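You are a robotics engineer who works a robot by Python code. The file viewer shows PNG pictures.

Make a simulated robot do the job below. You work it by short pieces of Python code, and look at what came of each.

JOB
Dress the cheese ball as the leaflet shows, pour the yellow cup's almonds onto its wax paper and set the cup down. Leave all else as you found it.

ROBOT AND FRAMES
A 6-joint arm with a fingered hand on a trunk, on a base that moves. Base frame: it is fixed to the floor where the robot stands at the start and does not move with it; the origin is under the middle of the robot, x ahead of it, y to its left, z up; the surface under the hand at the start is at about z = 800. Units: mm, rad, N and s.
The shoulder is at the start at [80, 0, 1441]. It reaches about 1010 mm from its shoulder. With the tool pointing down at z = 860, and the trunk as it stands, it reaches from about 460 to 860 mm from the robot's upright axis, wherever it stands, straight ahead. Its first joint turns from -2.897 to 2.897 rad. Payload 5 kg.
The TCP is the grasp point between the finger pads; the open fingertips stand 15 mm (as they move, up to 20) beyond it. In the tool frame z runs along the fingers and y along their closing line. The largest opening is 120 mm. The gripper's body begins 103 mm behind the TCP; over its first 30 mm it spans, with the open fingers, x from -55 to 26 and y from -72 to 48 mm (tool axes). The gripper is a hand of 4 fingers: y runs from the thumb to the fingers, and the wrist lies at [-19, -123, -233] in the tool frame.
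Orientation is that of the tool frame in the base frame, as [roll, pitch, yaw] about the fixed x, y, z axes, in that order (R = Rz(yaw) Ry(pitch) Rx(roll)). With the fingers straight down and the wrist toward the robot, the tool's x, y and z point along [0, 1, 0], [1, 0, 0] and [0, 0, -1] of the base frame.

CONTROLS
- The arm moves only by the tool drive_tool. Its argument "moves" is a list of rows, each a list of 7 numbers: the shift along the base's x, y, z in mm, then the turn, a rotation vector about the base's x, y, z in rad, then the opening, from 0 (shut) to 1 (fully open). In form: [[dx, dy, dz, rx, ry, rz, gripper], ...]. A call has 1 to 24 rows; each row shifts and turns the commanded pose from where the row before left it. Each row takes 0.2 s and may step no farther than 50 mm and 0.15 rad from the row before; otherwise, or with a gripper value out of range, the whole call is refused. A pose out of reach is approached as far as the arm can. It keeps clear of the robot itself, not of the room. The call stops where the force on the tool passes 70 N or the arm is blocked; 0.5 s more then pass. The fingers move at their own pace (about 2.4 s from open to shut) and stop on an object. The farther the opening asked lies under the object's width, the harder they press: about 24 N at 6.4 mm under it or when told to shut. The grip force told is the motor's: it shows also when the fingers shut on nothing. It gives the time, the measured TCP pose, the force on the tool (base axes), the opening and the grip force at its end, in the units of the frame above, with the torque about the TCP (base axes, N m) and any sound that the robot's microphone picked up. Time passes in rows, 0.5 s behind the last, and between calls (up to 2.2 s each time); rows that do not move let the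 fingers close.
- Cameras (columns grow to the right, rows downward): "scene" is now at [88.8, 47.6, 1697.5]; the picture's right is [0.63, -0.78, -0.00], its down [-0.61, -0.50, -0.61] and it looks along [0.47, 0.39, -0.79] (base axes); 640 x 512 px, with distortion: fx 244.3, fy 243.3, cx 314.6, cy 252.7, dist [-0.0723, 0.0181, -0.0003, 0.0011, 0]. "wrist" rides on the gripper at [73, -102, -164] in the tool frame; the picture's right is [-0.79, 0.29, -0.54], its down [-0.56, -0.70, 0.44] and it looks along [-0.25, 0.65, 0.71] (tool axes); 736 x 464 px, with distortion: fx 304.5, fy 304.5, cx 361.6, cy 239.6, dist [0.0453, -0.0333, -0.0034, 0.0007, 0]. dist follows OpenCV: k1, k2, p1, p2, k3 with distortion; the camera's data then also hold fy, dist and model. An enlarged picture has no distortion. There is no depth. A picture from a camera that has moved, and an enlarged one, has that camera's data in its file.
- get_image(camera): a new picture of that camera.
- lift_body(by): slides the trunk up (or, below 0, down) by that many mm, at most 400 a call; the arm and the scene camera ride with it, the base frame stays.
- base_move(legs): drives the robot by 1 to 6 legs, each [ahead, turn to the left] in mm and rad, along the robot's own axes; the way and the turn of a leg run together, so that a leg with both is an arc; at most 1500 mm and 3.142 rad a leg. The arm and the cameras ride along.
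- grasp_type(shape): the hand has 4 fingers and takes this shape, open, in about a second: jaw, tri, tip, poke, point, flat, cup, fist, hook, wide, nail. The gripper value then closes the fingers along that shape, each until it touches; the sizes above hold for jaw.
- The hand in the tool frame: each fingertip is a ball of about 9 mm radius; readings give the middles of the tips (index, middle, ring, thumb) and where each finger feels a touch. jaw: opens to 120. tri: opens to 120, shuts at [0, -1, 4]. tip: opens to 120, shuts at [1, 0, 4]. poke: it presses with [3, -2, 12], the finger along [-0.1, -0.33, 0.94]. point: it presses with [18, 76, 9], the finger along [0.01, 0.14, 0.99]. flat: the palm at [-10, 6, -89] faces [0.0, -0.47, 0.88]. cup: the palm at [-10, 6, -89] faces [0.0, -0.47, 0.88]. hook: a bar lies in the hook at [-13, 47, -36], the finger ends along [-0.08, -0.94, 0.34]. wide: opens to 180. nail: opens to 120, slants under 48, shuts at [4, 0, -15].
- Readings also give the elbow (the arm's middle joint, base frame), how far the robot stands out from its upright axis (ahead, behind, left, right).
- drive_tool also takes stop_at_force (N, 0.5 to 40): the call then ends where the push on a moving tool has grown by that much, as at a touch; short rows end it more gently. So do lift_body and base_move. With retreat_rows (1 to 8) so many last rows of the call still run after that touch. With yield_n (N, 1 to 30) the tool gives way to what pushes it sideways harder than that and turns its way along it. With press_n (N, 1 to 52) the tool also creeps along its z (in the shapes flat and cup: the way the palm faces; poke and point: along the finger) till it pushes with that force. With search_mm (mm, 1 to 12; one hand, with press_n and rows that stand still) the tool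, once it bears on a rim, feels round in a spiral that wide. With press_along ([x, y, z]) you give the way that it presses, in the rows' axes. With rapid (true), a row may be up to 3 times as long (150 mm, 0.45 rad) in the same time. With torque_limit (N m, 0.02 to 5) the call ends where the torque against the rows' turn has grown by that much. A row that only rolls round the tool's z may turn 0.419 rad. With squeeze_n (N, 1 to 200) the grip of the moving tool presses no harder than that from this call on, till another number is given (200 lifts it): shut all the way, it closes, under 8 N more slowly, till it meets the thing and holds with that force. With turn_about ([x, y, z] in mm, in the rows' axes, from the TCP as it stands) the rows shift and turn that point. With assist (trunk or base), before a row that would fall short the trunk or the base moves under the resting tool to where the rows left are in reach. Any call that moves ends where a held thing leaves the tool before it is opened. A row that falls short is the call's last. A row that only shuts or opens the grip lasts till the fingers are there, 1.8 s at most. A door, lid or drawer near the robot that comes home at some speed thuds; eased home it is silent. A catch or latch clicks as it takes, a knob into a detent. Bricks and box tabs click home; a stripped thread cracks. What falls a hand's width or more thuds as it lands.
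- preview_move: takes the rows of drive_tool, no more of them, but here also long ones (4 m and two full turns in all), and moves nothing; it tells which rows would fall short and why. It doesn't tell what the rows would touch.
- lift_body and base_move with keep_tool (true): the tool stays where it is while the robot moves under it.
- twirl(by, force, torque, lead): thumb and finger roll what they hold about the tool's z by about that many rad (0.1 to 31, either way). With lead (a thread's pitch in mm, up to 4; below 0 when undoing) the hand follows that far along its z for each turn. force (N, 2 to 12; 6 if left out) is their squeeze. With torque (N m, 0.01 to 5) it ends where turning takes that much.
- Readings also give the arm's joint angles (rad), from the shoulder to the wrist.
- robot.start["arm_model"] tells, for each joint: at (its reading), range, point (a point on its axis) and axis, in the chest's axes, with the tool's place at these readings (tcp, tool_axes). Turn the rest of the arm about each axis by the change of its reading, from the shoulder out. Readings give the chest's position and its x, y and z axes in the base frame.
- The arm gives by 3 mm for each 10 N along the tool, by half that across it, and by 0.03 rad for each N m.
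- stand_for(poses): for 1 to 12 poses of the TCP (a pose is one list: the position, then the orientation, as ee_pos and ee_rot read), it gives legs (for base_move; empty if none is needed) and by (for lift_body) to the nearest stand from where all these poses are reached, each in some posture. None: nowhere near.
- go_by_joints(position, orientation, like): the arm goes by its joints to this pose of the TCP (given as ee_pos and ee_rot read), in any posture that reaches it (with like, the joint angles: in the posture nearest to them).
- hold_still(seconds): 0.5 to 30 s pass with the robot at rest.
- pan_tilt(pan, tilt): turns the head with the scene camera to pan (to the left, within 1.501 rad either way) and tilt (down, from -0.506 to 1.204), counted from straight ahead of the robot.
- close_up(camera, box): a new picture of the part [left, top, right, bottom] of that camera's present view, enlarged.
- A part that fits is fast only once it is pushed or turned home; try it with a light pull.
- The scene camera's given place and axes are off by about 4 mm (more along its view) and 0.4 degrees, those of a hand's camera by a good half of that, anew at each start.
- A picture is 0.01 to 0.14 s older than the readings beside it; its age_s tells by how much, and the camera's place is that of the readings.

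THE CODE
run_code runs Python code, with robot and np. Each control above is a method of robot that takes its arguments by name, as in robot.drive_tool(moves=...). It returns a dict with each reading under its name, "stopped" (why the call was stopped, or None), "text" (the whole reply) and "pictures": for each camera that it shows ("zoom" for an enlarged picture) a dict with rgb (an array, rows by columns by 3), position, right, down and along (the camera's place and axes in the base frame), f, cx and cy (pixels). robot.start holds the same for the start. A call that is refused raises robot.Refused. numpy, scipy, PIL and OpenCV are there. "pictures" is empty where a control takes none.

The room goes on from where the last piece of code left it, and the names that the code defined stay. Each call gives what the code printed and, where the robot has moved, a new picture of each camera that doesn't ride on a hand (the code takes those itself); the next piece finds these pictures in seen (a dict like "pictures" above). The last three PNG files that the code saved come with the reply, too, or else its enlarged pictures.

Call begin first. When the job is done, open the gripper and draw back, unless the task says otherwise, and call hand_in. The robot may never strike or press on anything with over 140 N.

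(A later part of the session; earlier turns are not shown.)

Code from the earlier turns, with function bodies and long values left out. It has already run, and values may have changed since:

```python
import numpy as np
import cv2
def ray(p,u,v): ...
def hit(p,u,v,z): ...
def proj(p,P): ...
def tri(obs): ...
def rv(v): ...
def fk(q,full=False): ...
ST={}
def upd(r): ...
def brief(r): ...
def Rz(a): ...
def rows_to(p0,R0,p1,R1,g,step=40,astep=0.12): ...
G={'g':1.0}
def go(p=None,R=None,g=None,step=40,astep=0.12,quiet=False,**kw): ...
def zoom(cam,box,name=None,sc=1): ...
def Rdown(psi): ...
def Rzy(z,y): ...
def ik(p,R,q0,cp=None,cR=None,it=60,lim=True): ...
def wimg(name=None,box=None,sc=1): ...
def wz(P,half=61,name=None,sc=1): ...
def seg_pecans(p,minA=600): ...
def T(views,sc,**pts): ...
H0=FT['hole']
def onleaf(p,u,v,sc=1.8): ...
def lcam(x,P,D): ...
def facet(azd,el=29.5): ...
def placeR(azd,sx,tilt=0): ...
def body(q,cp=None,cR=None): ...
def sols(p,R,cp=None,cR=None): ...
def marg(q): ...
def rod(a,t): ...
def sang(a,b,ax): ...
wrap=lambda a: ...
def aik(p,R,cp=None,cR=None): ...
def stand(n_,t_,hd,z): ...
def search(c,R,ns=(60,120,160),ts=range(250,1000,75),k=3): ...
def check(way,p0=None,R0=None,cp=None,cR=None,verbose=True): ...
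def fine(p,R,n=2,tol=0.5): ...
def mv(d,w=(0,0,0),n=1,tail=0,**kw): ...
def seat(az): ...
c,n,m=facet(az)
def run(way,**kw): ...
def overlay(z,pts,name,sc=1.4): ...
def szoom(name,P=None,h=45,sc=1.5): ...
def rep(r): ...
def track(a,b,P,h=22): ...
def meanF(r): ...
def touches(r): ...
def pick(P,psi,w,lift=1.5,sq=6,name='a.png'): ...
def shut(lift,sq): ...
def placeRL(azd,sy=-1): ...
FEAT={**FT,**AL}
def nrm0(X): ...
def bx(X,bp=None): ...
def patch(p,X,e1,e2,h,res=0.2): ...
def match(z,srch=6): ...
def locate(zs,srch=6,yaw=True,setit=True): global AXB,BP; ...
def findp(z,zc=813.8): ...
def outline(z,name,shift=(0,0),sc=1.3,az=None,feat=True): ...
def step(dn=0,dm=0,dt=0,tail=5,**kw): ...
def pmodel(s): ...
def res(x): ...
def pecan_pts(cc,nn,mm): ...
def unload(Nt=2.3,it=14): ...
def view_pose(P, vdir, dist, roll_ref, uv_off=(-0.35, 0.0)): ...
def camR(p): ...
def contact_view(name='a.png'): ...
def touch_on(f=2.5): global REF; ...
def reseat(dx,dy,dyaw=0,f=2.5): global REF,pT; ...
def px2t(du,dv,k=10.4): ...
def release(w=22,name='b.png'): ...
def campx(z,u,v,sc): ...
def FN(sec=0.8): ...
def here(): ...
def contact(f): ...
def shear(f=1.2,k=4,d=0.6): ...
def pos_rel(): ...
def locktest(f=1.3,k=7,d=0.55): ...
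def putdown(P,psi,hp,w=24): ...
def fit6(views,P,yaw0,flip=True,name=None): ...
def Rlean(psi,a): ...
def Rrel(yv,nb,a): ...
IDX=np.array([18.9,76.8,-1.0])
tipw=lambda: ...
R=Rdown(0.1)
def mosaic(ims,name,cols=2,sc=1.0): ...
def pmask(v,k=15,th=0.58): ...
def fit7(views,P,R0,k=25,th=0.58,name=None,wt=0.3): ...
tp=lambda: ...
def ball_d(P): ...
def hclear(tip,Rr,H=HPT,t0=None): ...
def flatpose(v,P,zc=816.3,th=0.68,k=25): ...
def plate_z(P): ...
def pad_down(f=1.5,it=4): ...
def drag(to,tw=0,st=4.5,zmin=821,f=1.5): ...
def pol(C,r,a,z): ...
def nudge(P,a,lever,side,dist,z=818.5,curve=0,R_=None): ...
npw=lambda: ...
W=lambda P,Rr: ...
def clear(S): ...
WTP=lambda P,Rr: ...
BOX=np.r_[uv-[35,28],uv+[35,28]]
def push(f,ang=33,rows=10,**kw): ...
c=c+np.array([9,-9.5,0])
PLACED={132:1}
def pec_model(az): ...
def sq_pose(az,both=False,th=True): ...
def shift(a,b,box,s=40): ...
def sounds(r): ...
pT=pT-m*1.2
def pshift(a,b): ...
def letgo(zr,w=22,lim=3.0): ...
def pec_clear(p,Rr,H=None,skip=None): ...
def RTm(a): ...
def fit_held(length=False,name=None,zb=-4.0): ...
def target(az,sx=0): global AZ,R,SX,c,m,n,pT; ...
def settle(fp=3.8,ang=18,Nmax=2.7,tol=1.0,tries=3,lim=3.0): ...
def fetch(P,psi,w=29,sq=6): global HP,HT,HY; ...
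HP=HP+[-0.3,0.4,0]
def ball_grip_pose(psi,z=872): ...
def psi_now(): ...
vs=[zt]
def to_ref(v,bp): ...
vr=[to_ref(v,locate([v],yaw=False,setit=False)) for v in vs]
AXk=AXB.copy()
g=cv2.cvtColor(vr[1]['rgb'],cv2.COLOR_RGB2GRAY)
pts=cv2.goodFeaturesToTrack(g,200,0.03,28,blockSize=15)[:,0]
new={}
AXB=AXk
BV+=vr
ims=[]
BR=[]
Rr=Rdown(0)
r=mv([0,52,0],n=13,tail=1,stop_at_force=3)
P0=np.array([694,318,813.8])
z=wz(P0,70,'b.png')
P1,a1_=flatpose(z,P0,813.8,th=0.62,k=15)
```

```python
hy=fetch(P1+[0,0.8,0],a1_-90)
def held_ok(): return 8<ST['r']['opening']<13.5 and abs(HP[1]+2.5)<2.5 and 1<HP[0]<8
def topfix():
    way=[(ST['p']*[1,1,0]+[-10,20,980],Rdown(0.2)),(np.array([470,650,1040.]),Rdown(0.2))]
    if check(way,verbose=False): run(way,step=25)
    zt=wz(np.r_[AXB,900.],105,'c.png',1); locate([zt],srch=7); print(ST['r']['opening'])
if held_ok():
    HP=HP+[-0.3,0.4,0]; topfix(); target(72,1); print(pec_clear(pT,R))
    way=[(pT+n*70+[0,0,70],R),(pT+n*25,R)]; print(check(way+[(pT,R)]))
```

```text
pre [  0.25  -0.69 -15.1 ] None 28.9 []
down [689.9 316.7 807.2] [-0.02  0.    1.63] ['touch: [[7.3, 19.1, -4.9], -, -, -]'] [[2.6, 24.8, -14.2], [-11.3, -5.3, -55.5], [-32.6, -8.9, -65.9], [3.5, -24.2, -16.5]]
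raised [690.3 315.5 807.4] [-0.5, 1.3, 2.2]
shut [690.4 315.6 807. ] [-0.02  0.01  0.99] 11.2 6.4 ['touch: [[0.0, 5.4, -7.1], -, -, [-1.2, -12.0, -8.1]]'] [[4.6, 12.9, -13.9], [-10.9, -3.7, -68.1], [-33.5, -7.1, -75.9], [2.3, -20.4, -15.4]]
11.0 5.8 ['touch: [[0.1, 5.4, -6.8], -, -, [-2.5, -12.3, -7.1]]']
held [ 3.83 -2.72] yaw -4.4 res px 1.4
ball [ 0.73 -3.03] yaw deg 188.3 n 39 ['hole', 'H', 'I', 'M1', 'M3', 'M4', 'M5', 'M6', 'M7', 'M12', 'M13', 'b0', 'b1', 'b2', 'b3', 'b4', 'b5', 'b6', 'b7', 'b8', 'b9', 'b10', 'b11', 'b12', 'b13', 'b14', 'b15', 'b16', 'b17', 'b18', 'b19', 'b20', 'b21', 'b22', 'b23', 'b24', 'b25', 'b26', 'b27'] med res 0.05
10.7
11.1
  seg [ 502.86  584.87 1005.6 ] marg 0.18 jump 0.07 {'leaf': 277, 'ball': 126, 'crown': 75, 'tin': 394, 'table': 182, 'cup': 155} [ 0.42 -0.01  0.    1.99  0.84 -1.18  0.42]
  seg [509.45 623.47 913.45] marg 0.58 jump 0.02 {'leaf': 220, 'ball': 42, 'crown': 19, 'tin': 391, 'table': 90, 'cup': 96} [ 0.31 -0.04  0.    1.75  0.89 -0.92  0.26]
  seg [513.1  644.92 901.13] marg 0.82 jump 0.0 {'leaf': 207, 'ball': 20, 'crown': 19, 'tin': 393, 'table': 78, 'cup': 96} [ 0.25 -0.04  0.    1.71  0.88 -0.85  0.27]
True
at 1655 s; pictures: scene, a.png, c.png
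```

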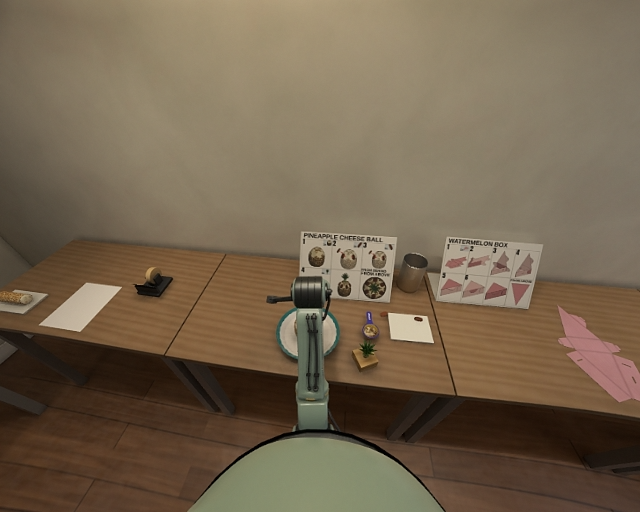

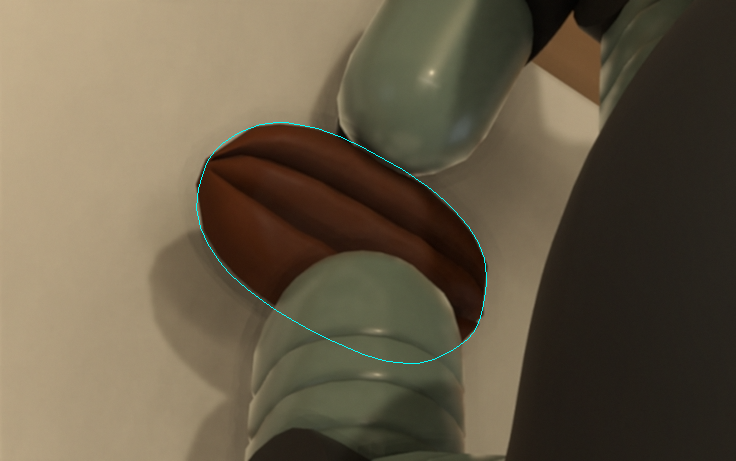

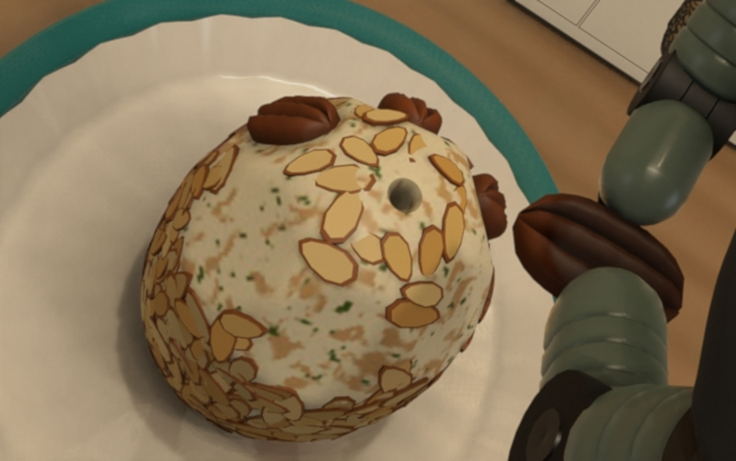

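```python
def newbox():
    global BOX
    s=robot.get_image(camera='scene')['pictures']['scene']; uv=proj(s,np.r_[AXB,890])[0]; BOX=np.r_[uv-[35,28],uv+[35,28]]
newbox()
print(run(way[:1],step=20,astep=0.08),run(way[1:],step=15,stop_at_force=4)); print(ST['r']['opening'])
touch_on(2.5); print(here(),FN())
contact_view('a.png'); szoom('b.png',c+[0,-60,0],h=45)
```

```text
True True
10.4
t 1664.2 stop None tool-off [ 1.24 -0.58 -3.99] Ftool [0.38 0.41 1.04] open 10.4 gf 6.3
    touch: [[0.0, 5.6, -6.2], -, -, [-2.0, -12.2, -5.9]]
t 1667.0 stop None tool-off [-0.18 -0.97  0.44] Ftool [ 1.38  0.72 -3.29] open 10.8 gf 6.3
    mean force: [0.61, -1.18, 2.33]
    touch: [[-0.5, 5.7, -6.9], -, -, [-0.9, -12.3, -7.1]]
[-0.44 -0.14  0.97] [ 2.66  1.42 -0.99]
matched 10 shift px [ 4.64 -1.56] px/mm 6.88
at 1668 s; pictures: scene, a.png, b.png
```

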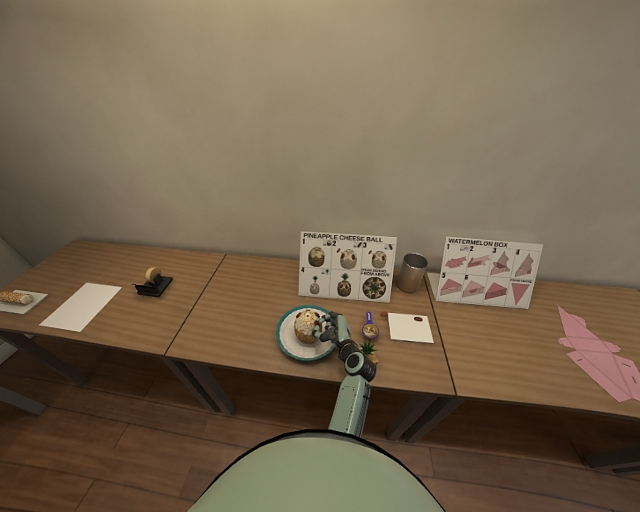

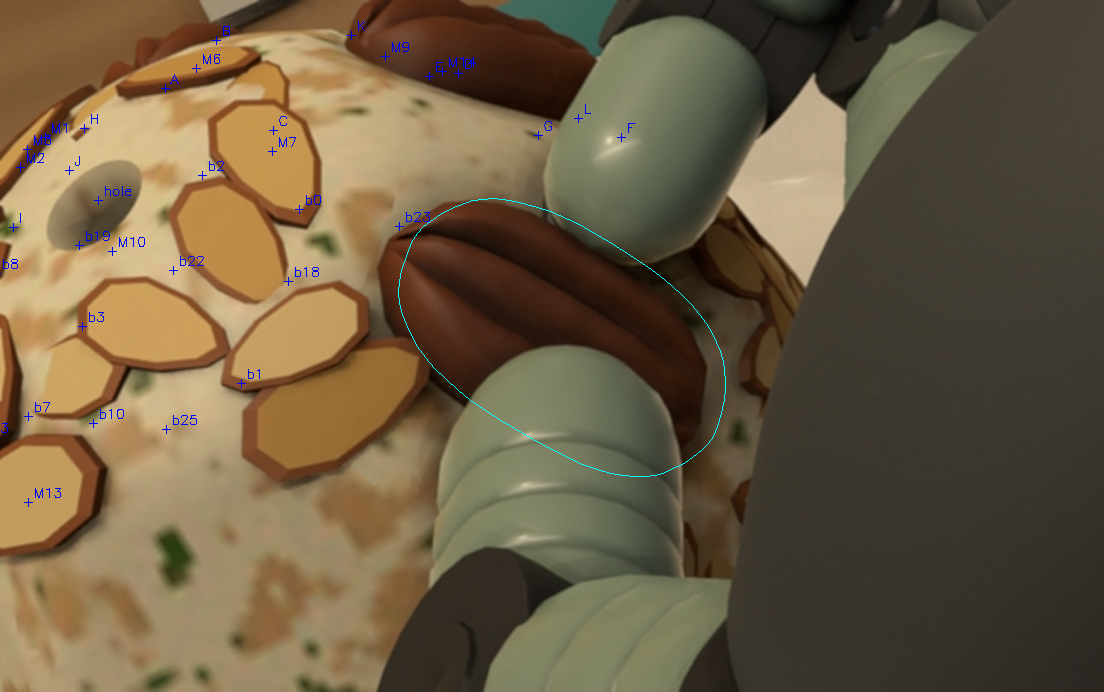

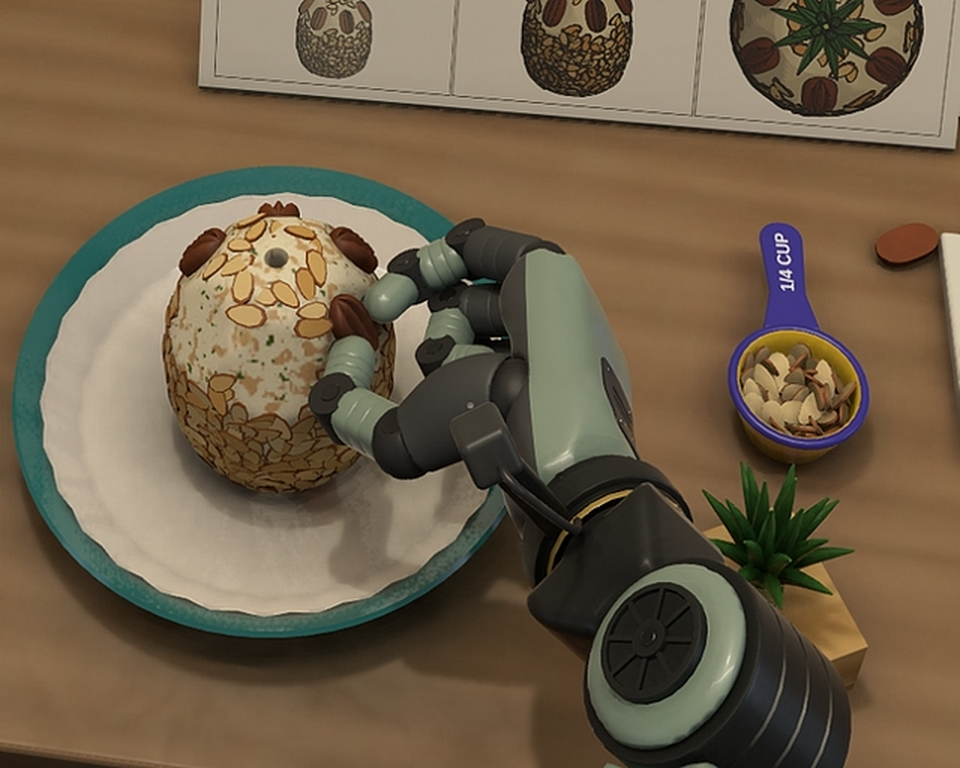

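```python
def shiftseat(dm,dy):
    mv(n*3.5,n=2); mv(R@np.array([0,dy,0])+m*dm,n=2,tail=2); print(contact(2.5),here())
shiftseat(-1.2,1.4); contact_view('b.png'); REF=zoom('scene',BOX)
```

```text
[ 2.67  1.52 -0.1 ] [ 1.13  0.12 -0.05]
matched 9 shift px [0.33 1.4 ] px/mm 6.96
at 1672 s; pictures: scene, b.png
```

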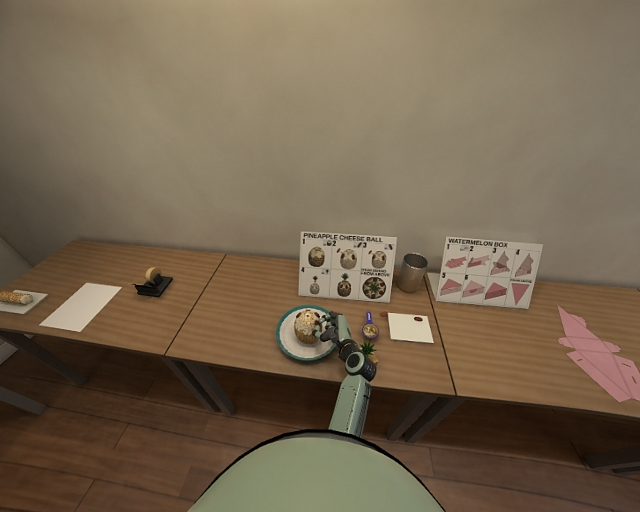

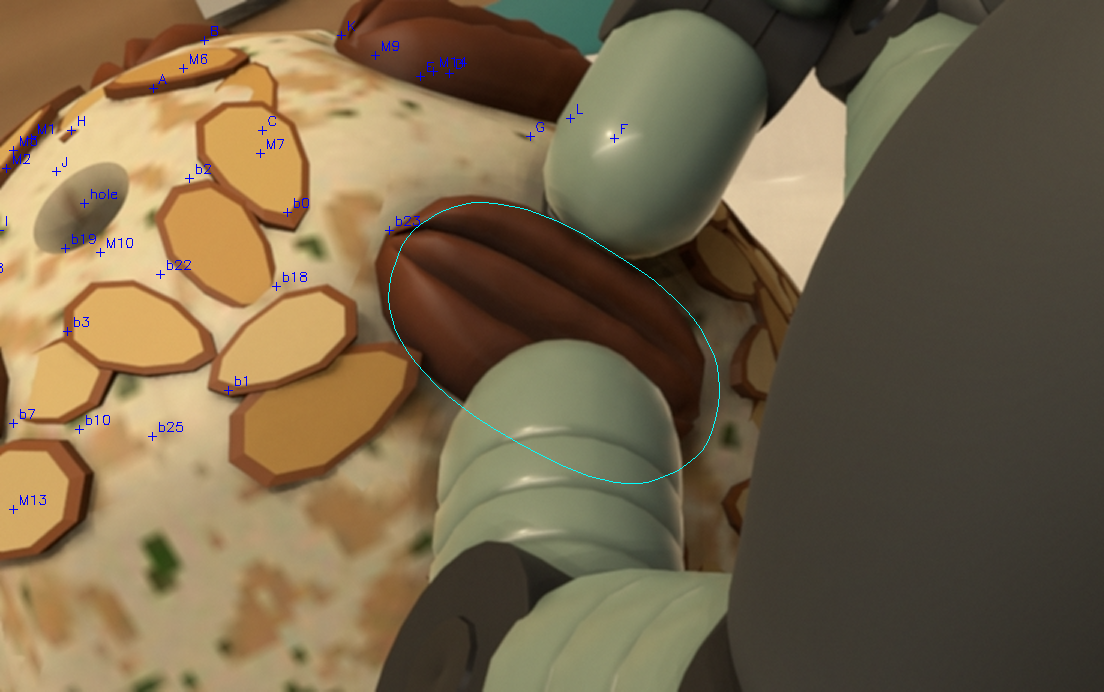

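```python
def stick():
    push(3.8,15); lk=locktest(1.3); print('lock',lk)
    zr=settle() if lk else None
    contact_view('b.png'); print(zr is not None)
    if zr is None: return False
    ok=letgo(zr); print(ok)
    if ok:
        upd(robot.hold_still(seconds=1)); mv(-R[:,2]*12,n=4); mv(-R[:,2]*20+[0,0,10],n=3); szoom('c.png',c,h=25)
    return ok
BBOX=(20,120,200,320)
ok=stick()
```

```text
f 3.8 at [1.15 0.11 0.05] N 2.5 T 1.7 side -0.8 open 10.9 6.0 ball px [0, 0, 0.98] ['touch: [[0.1, 6.3, -7.0], -, -, [-0.4, -12.9, -7.7]]'] None []
   lock? [1.24 0.07 0.03] [ 1.6   2.48 -0.56] ratio 1.6 10.9
lock True
f 3.8 at [1.1  0.03 0.05] N 3.4 T 3.3 side -0.8 open 10.9 5.8 ball px [0, 0, 0.99] ['touch: [[0.5, 5.7, -7.0], -, -, [-1.5, -11.9, -6.8]]'] None []
     F [ 1.93  2.39 -0.27] slip [-0.2  0.1] ball [-0.   0.5] 0.99 0.99
     F [ 1.51  2.57 -0.19] slip [-0.1  0.1] ball [-0.1  0.4] 0.99 0.99
     F [ 1.83  2.62 -0.14] slip [-0.2  0.1] ball [-0.1  0.5] 0.99 0.99
     F [1.52 2.24 0.04] slip [-0.2  0.1] ball [-0.1  0.5] 0.99 0.99
     F [1.87 2.13 1.49] slip [-1.4  0.6] ball [ 2.5 -0.8] 1.0 0.98
     F [2.33 2.03 1.28] slip [-1.4  0.6] ball [ 2.5 -0.8] 1.0 0.98
     F [ 2.21  1.55 -0.27] slip [-0.1 -0.1] ball [0.3 1. ] 1.0 1.0
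     F [ 2.33 -0.47 -0.05] slip [-0.1 -0.5] ball [ 1.9 -2.6] 1.0 0.99
matched 9 shift px [-2.43  0.82] px/mm 6.97
True
  sq 4 11.8 4.0 N 2.2 T 0.2 side 0.8 slip [-0.3 -0. ] [5.9 4.3]
  sq 2.2 11.7 2.6 N 1.6 T 1.2 side 1.0 slip [-0.2 -0. ] [6.1 4.7]
  sq 1 11.4 1.3 N 1.6 T 1.0 side 0.7 slip [-0.3 -0. ] [4.7 4.3]
  open 22.2 [] slip [ 0.3 -0.4] 1.0
True
at 1702 s; pictures: scene, b.png, a.png, c.png
```

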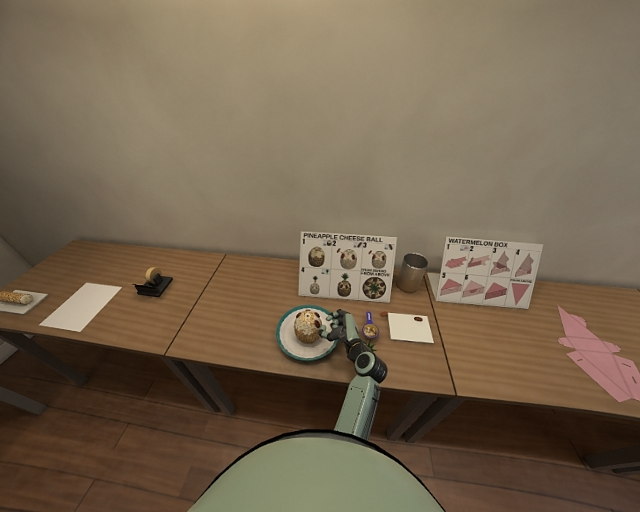

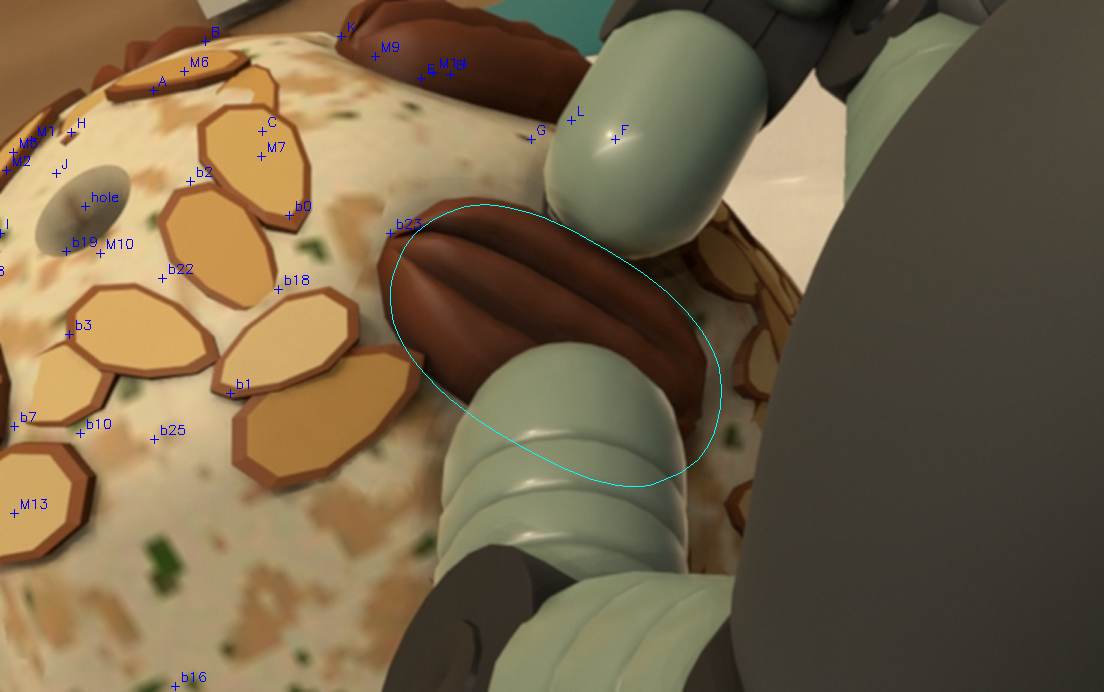

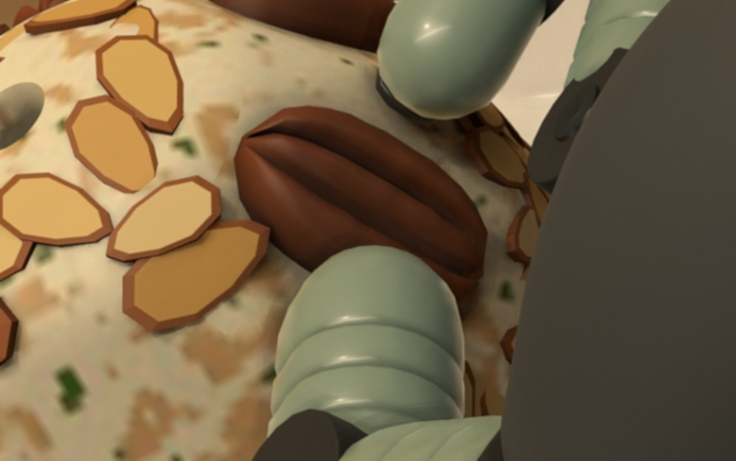

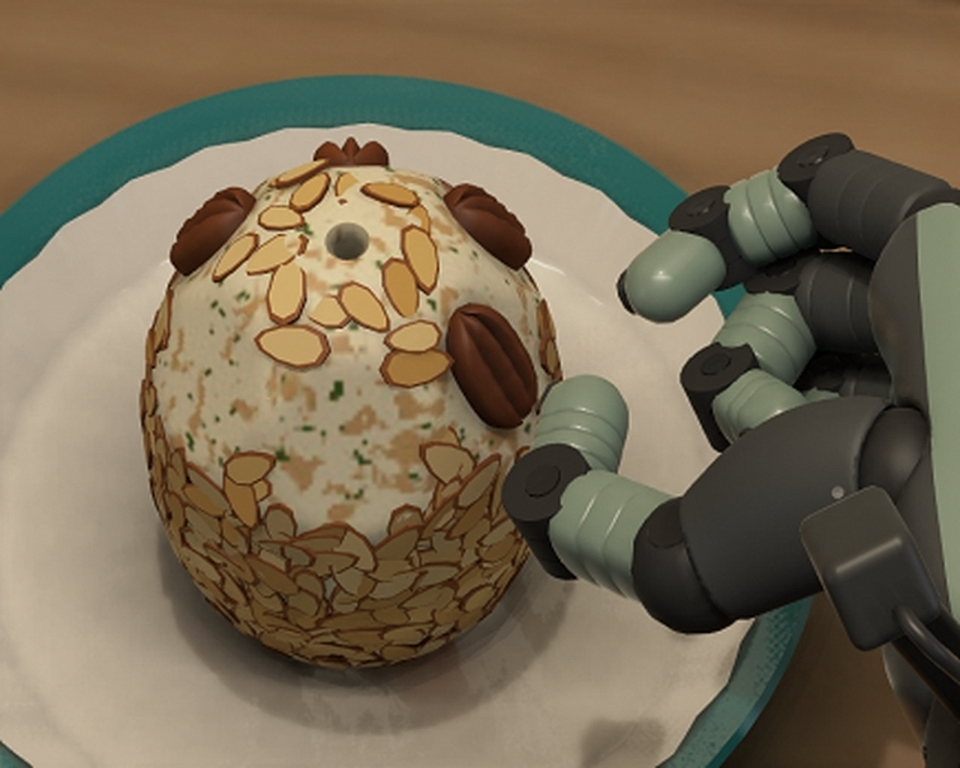

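```python
PLACED[72]=1; G['g']=29/120
way=[(ST['p']+[-3,-20,90],R),(np.array([640,330,1020.]),Rdown(0.1))]
if check(way,verbose=False): run(way,step=30)
P0=np.array([731,264.5,813.8]); go(P0+[-6,-22,75],Rdown(0.05),quiet=True); z=wz(P0,70,'b.png'); P1,a1_=flatpose(z,P0,813.8,th=0.62,k=15)
hy=fetch(P1+[0,0.8,0],a1_-90)
if held_ok():
    HP=HP+[-0.3,0.4,0]; topfix(); target(312,-1); print(pec_clear(pT,R))
    way=[(pT+n*70+[0,0,40],R),(pT+n*25,R)]; print(check(way+[(pT,R)]))
```

```text
[735.5 264.6] [21.6 35.6] long axis 99
t 1709.3 stop None pos [735.7, 260.5, 849.0] rot [-3.141, 0.002, 1.72] F [0.5, 0.1, 0.0] open 28.0 gf 0.1 q [0.604, 1.0, 0.0, 0.232, 0.468, -0.709, -0.791]
    out of reach, approached as far as the arm can: row 1 (row 1: the arm is stretched; short by 24.0 mm and 0.0 rad)
    joints allow a turn about the tool's z of: [1.047, 0.0]
pre [-3.88 -1.73 16.7 ] None 28.0 []
down [731.5 260.3 839.2] [-0.04 -0.21 -0.2 ] [] [[3.0, 24.1, -13.7], [-10.7, -3.8, -56.8], [-33.3, -7.8, -65.0], [3.2, -24.0, -16.3]]
raised [731.5 261.3 843.3] [0.2, 0.6, 0.1]
shut [731.3 261.4 842.9] [ 0.   -0.14  0.13] 0.0 6.0 [] [[6.5, 4.8, -15.0], [-11.3, -5.3, -64.4], [-32.9, -7.1, -73.9], [3.0, -9.0, -17.2]]
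0.0 5.6 []
Traceback (most recent call last):
  File "code195", line 5, in <module>
    hy=fetch(P1+[0,0.8,0],a1_-90)
  File "code176", line 10, in fetch
    HT=0; HP,hy=fit_held(name='a.png'); HY=hy+np.radians(2); return hy
                ~~~~~~~~^^^^^^^^^^^^^^
  File "code172", line 8, in fit_held
    cs,_=cv2.findContours(msk*roi,cv2.RETR_EXTERNAL,cv2.CHAIN_APPROX_NONE); C=max(cs,key=cv2.contourArea)[:,0].astype(float)
                                                                              ~~~^^^^^^^^^^^^^^^^^^^^^^^^
ValueError: max() iterable argument is empty
at 1717 s; pictures: scene, b.png
```

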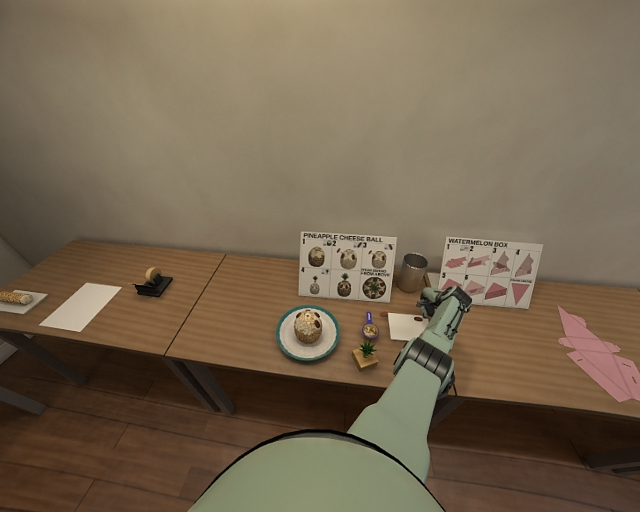

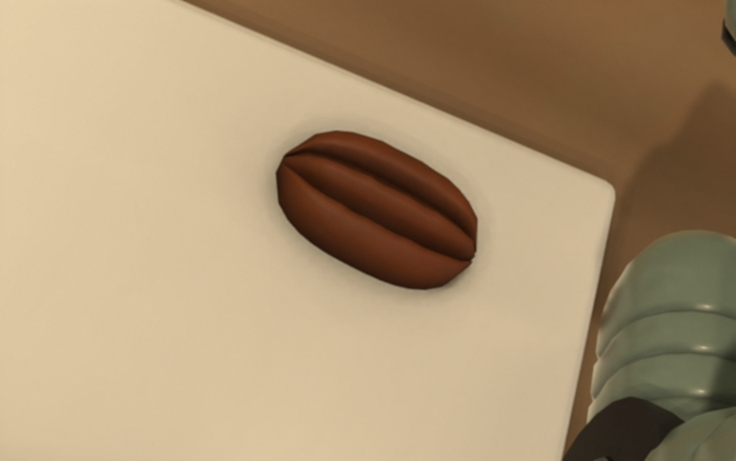

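```python
go(np.array([700,265,990.]),g=29/120,quiet=True); upd(robot.lift_body(by=-90)); print(ST['cp'],ST['p'])
s=aik(np.array([737,262,805.]),Rdown(0.16)); print(s[0] if s else None)
if s:
    P0=P1; go(P0+[-6,-22,75],Rdown(0.1),quiet=True); z=wz(P0,70,'b.png'); P1,a1_=flatpose(z,P0,813.8,th=0.62,k=15)
    hy=fetch(P1+[0,0.8,0],a1_-90)
```

```text
[ -88.8  441.7 1329. ] [697.9 261.1 902.9]
[ 0.6   0.87  0.    0.64  0.37 -0.97 -0.65]
[735.8 263.6] [21.7 35.7] long axis 98
pre [ -0.22  -2.27 -14.6 ] None 28.9 []
down [737.4 258.8 805.6] [-0.04  0.1   1.06] ['touch: [[8.5, 18.9, -5.9], -, -, -]'] [[3.8, 22.1, -14.9], [-12.0, -3.9, -55.7], [-33.5, -7.6, -66.0], [2.8, -25.6, -16.1]]
raised [736.3 259.3 808.1] [-0.5, 0.8, 1.6]
shut [736.2 259.  807.7] [ 0.25 -0.14  1.34] 11.2 5.5 ['touch: [[1.1, 5.2, -7.5], -, -, [0.6, -11.9, -8.3]]'] [[4.7, 13.8, -14.4], [-11.5, -3.5, -68.4], [-33.0, -6.4, -75.6], [2.9, -19.0, -16.0]]
11.0 5.7 ['touch: [[0.2, 5.9, -6.5], -, -, [0.9, -11.5, -7.8]]']
held [ 7.01 -2.26] yaw 1.7 res px 1.8
at 1731 s; pictures: scene, b.png, a.png
```

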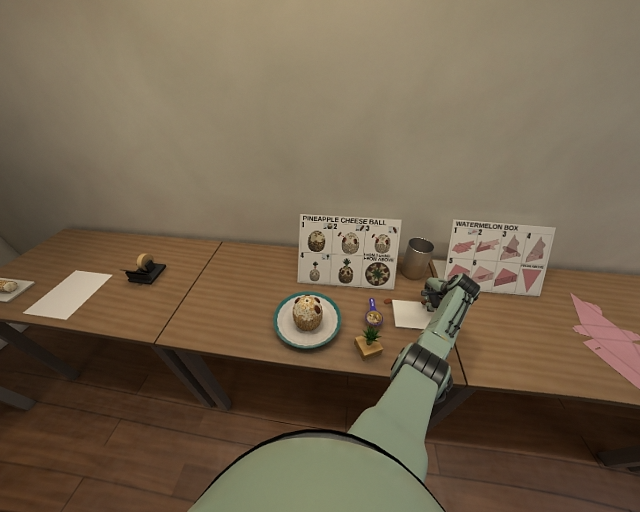

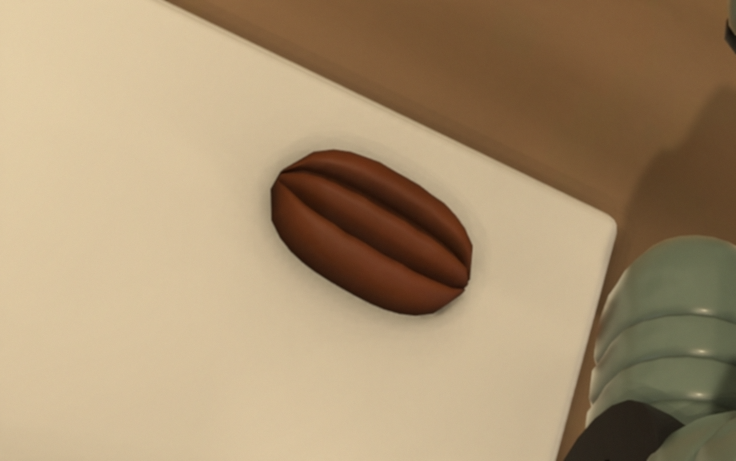

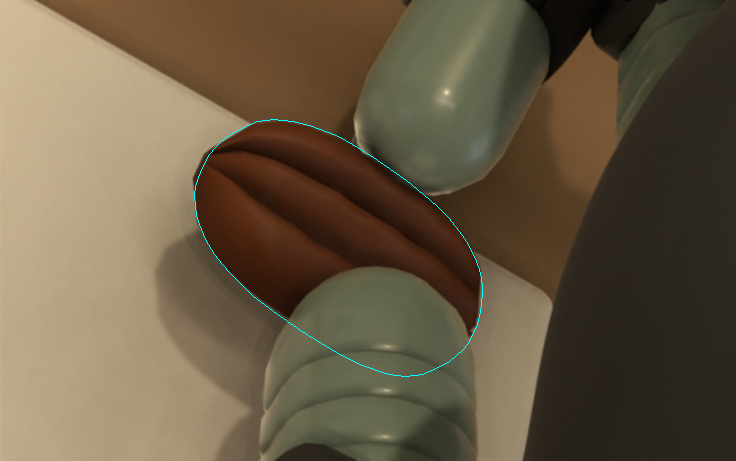

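```python
go(np.array([700,280,890.]),step=20,quiet=True); upd(robot.lift_body(by=85)); print(ST['cp'],ST['r']['opening'])
HP=HP+[-0.3,0.4,0]; topfix(); target(312,-1); print(pec_clear(pT,R)); newbox()
way=[(pT+n*70+[0,0,40],R),(pT+n*25,R)]
if check(way) and held_ok():
    print(run(way,step=20,astep=0.08)); print(ST['r']['opening'])
    touch_on(2.5); print(here(),FN())
    contact_view('a.png'); szoom('b.png',c,h=25)
```

```text
[ -87.7  442.7 1412.4] 10.9
ball [-0.11 -2.06] yaw deg 188.6 n 38 ['hole', 'H', 'I', 'M1', 'M3', 'M4', 'M5', 'M6', 'M7', 'M12', 'M13', 'b0', 'b1', 'b2', 'b3', 'b4', 'b5', 'b6', 'b7', 'b8', 'b9', 'b10', 'b11', 'b12', 'b13', 'b14', 'b15', 'b16', 'b17', 'b18', 'b19', 'b20', 'b21', 'b22', 'b24', 'b25', 'b26', 'b27'] med res 0.09
10.9
10.7
  seg [446.5  742.1  984.48] marg 0.18 jump 0.06 {'leaf': 306, 'ball': 108, 'crown': 219, 'tin': 492, 'table': 186, 'cup': 289} [-0.68  0.06  0.    1.96 -0.83 -1.24 -0.46]
  seg [476.77 717.25 922.32] marg 0.6 jump 0.01 {'leaf': 254, 'ball': 42, 'crown': 205, 'tin': 576, 'table': 124, 'cup': 276} [-0.58  0.02  0.    1.82 -0.83 -1.04 -0.39]
True
10.2
t 1744.8 stop None tool-off [ 1.79  1.21 -5.31] Ftool [-0.63  0.01 -0.11] open 10.1 gf 5.8
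    touch: [[1.0, 5.8, -7.3], -, -, [1.2, -11.5, -6.0]]
t 1747.5 stop None tool-off [ 2.02  1.56 -0.88] Ftool [ 0.36  0.15 -2.88] open 10.1 gf 6.3
    mean force: [-1.3, 1.73, 2.34]
    touch: [[0.5, 6.5, -7.3], -, -, [1.3, -12.4, -7.5]]
[ 0.88 -2.12  1.43] [2.48 1.47 0.39]
matched 2 shift px [-5.64 -6.3 ] px/mm 6.97
at 1748 s; pictures: scene, c.png, a.png, b.png
```

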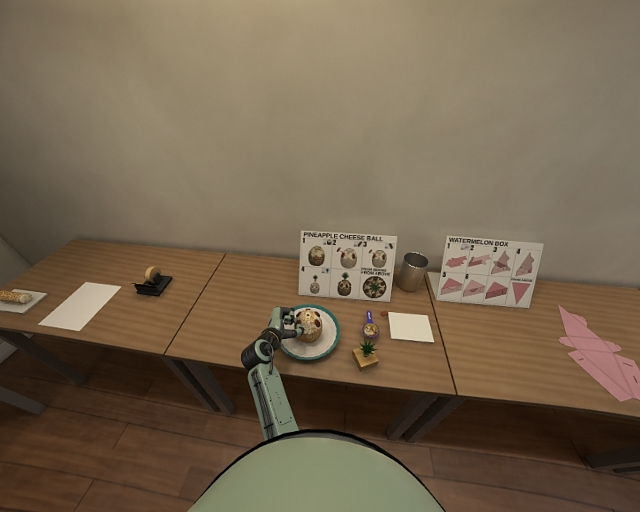

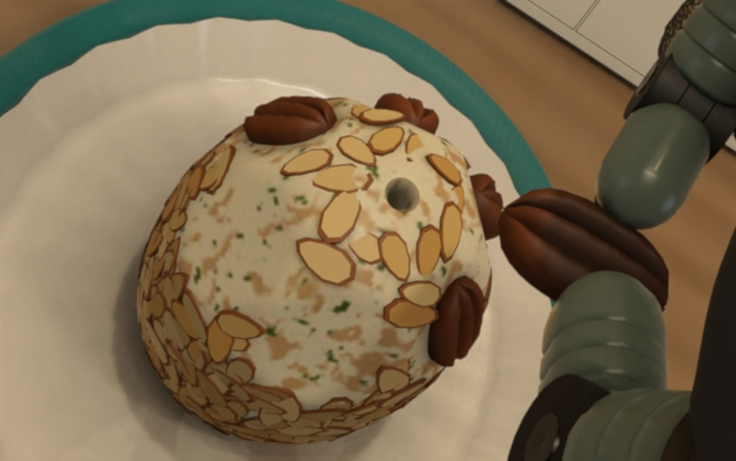

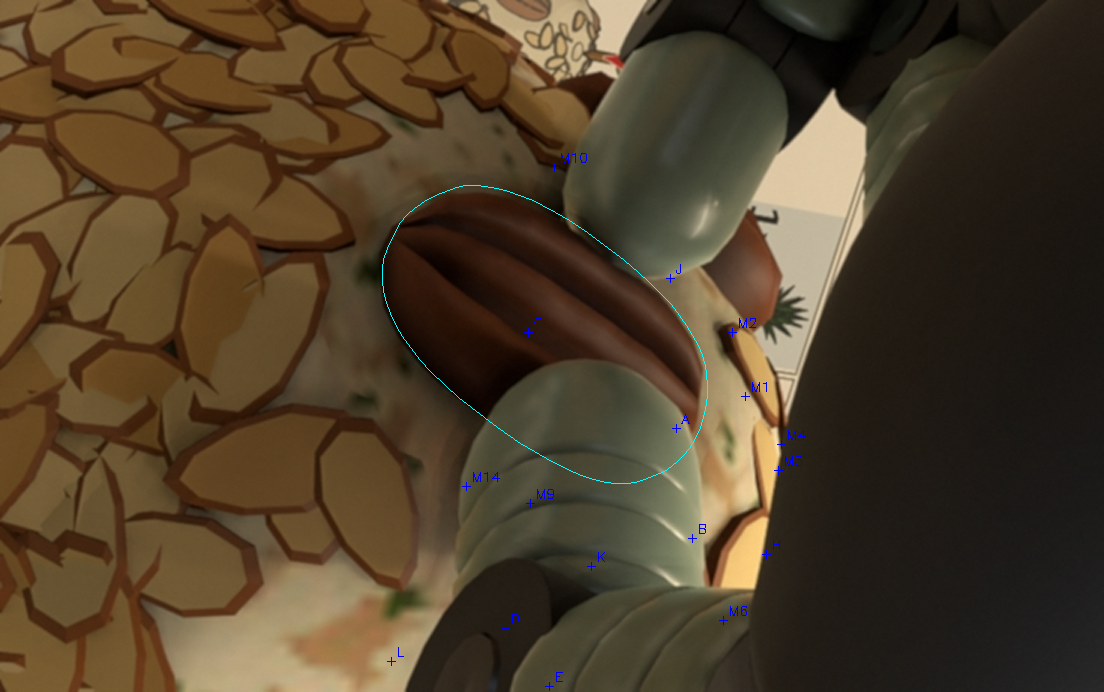

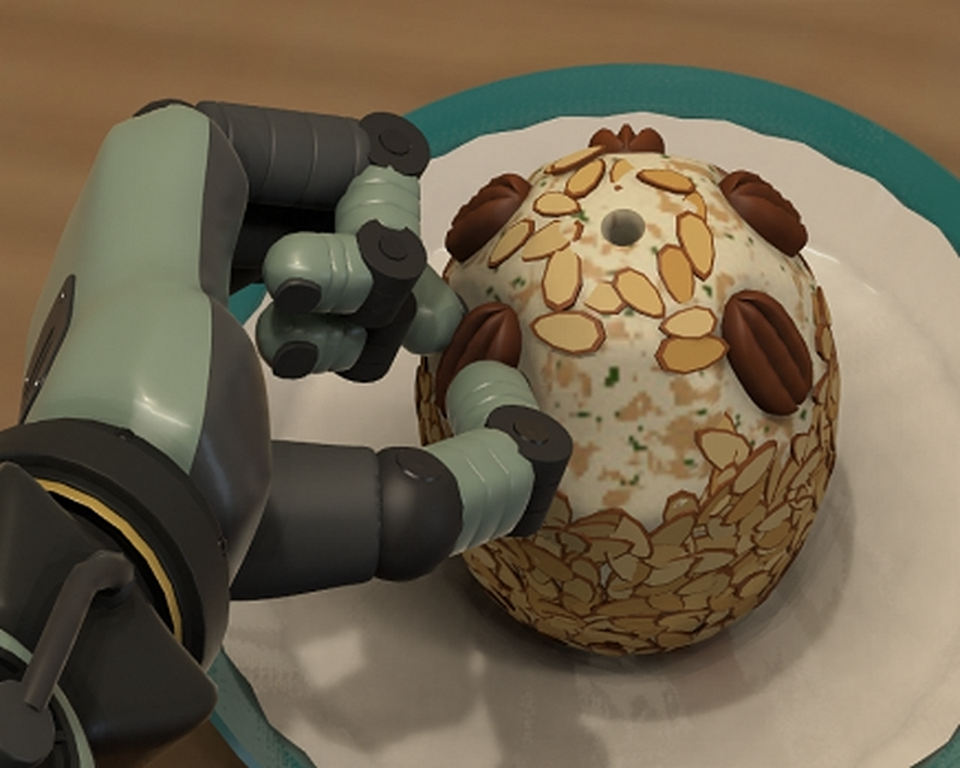

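```python
shiftseat(1.5,-0.3); REF=zoom('scene',BOX); BBOX=(20,130,200,380)
if np.abs(here()[1:]).max()<2.2: ok=stick()
else: contact_view('b.png')
```

```text
[3.41 0.69 0.02] [-1.36  0.76  0.96]
f 3.8 at [-1.71  0.96  0.77] N 2.9 T 0.9 side 0.6 open 11.2 6.2 ball px [1, 0, 0.99] ['touch: [[1.4, 6.1, -8.3], -, -, [0.4, -12.4, -6.5]]'] None []
   lock? [-1.64  0.8   0.79] [1.62 1.98 0.43] ratio 1.2 11.1
   lock? [-1.64  0.8   0.79] [1.73 2.32 0.6 ] ratio 1.3 11.1
   lock? [-0.64 -1.26  0.4 ] [ 0.83 -0.94 -0.66] ratio -1.1 11.0
   lock? [-0.67 -1.47  0.34] [ 1.22  2.38 -0.26] ratio 1.9 11.0
lock True
f 3.8 at [-1.15 -1.43  0.44] N 2.8 T 2.2 side 0.5 open 11.2 6.3 ball px [1, 0, 0.98] ['touch: [[0.5, 6.6, -8.2], -, -, [1.0, -13.3, -7.6]]'] None []
     F [2.63 2.11 0.23] slip [ 0. -0.] ball [0. 0.] 0.99 1.0
     F [2.89 2.09 0.25] slip [ 0. -0.] ball [0. 0.] 0.99 1.0
     F [ 1.71 -0.46  1.23] slip [ 0.1 -0. ] ball [-1. -1.] 0.98 1.0
     F [0.37 0.11 0.31] slip [0.3 0.1] ball [ 3.7 -0.3] 0.97 0.99
f 3.8 at [-1.75 -0.98  0.79] N 3.4 T 0.9 side -1.4 open 10.7 5.4 ball px [2, -1, 0.97] ['touch: [[0.9, 5.3, -8.1], -, -, [1.0, -12.9, -6.8]]'] None []
     F [ 3.45  0.77 -1.56] slip [-0.  0.] ball [ 0. -0.] 0.99 1.0
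     F [ 3.02  1.52 -1.02] slip [0.1 0.4] ball [0.6 0.7] 0.98 0.99
     F [2.75 1.91 1.02] slip [-1.2  1.5] ball [3.3 1.3] 0.98 0.96
     F [2.16 1.66 0.78] slip [ 0. -0.] ball [-0.1  4.2] 0.99 0.99
     F [ 2.43 -0.39 -0.01] slip [0.3 0. ] ball [7.1 7.9] 0.98 0.99
matched 1 shift px [0. 0.] px/mm 7.11
True
  sq 4 10.9 4.2 N 2.2 T -0.2 side -0.1 slip [ 0.5 -0.1] [ 0.  -1.3]
  sq 2.2 11.5 2.1 N 1.9 T -0.2 side -0.3 slip [-0.2 -0.1] [ 0.8 -0.7]
  sq 1 11.0 1.3 N 1.7 T 0.1 side -0.0 slip [ 0.  -0.3] [ 0.5 -0.2]
  open 21.2 [] slip [-0.  -0.5] 0.91
True
at 1792 s; pictures: scene, b.png, a.png, c.png
```

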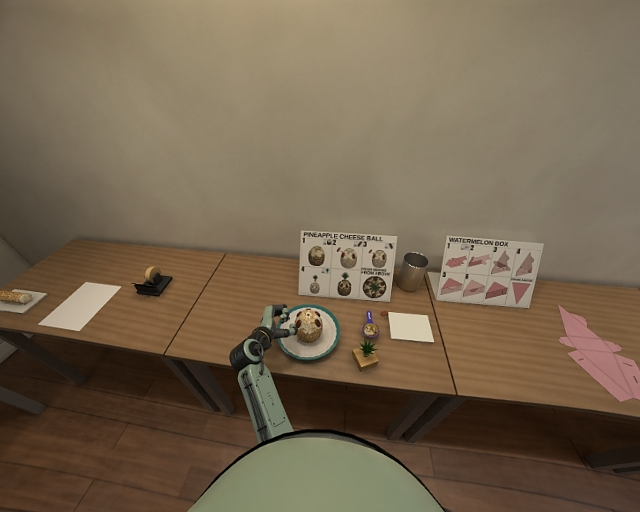

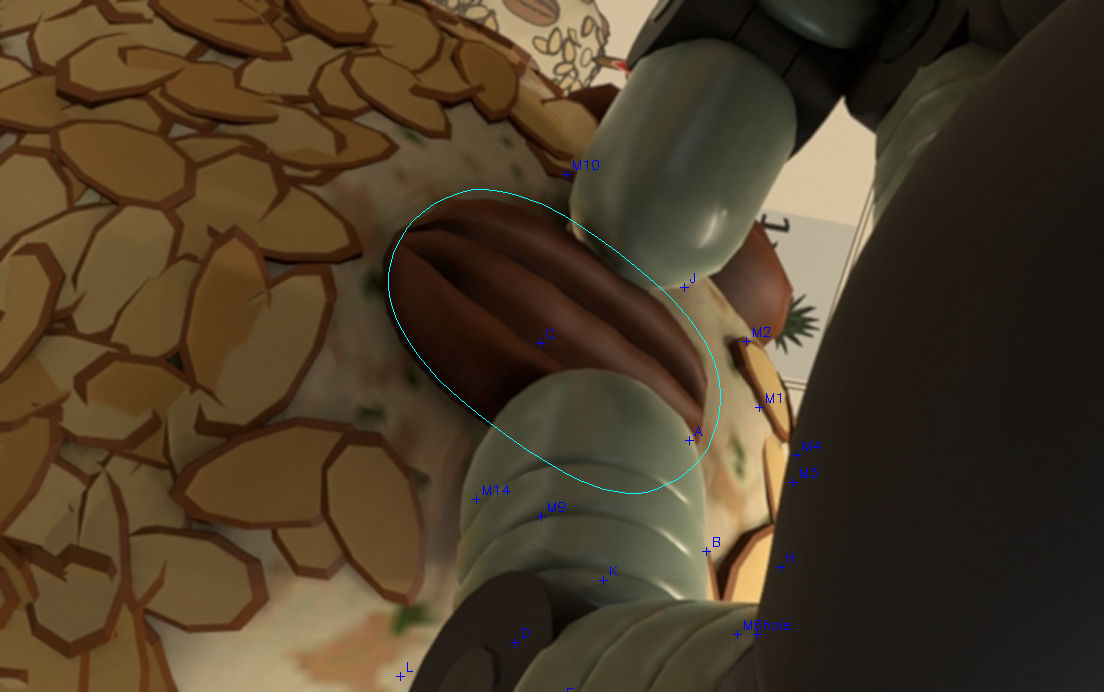

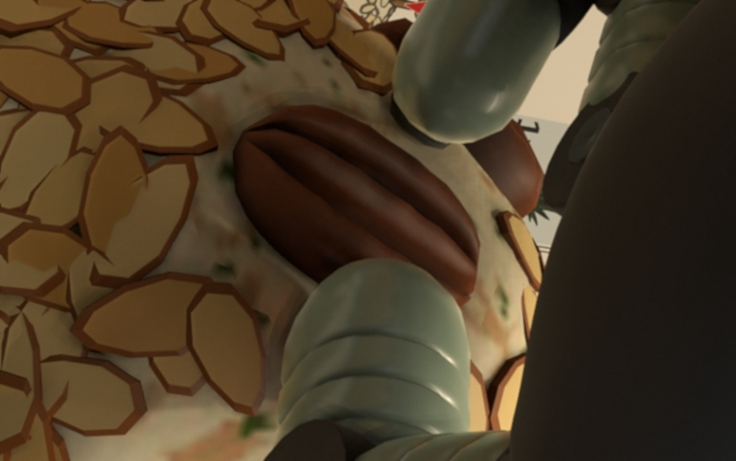

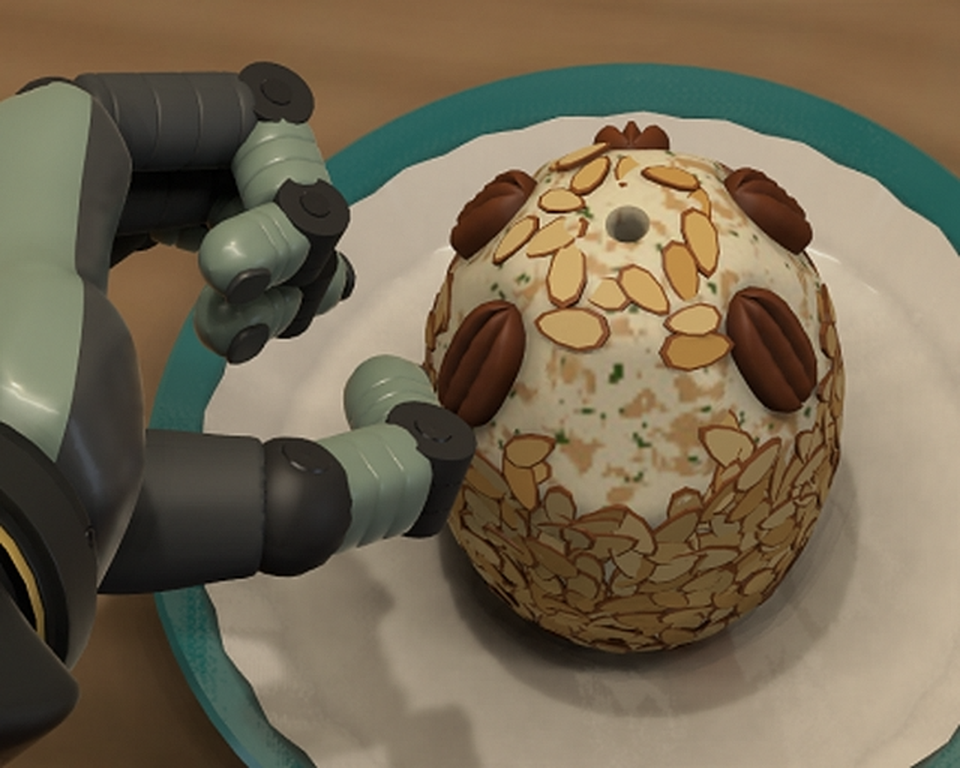

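```python
PLACED[312]=1
way=[(ST['p']+n*25+[0,0,60],R),(np.array([480,650,1040.]),Rdown(0.2)),(np.array([620,400,1040.]),Rdown(0.2))]
if check(way,verbose=False): run(way,step=30)
upd(robot.lift_body(by=-85)); print(ST['cp'],ST['p'])
r=upd(robot.grasp_type(shape='point')); G['g']=1.0
P0=np.array([719.7,405.7,809.3]); RP=Rlean(np.radians(10),np.radians(5))
way=[(P0+[5,-30,100]-RP@IDX,RP)]; print(check(way+[(P0+[0,0,9]-RP@IDX,RP),(P0+[2,20,9]-RP@IDX,RP)])); run(way)
z=wz(P0,90,'a.png'); PY,aY=flatpose(z,P0,809.3,th=0.56,k=15)
```

```text
[ -87.9  441.7 1326.7] [619.9 397.4 954.6]
  seg [652.35 343.74 909.95] marg 0.35 jump 0.01 {'leaf': 148, 'ball': 249, 'crown': 90, 'tin': 183, 'table': 126, 'cup': 117} [ 0.49  0.56  0.    1.56  0.19 -1.49 -0.41]
  seg [647.35 373.74 818.95] marg 0.52 jump 0.02 {'leaf': 102, 'ball': 182, 'crown': 39, 'tin': 177, 'table': 35, 'cup': 34} [ 0.44  0.45  0.    1.45  0.16 -1.27 -0.4 ]
  seg [649.35 393.74 818.95] marg 0.73 jump 0.0 {'leaf': 97, 'ball': 163, 'crown': 39, 'tin': 180, 'table': 35, 'cup': 17} [ 0.4   0.45  0.    1.46  0.14 -1.27 -0.36]
True
[716.5 407.2] [21.8 36.5] long axis 138
at 1803 s; pictures: scene, a.png
```

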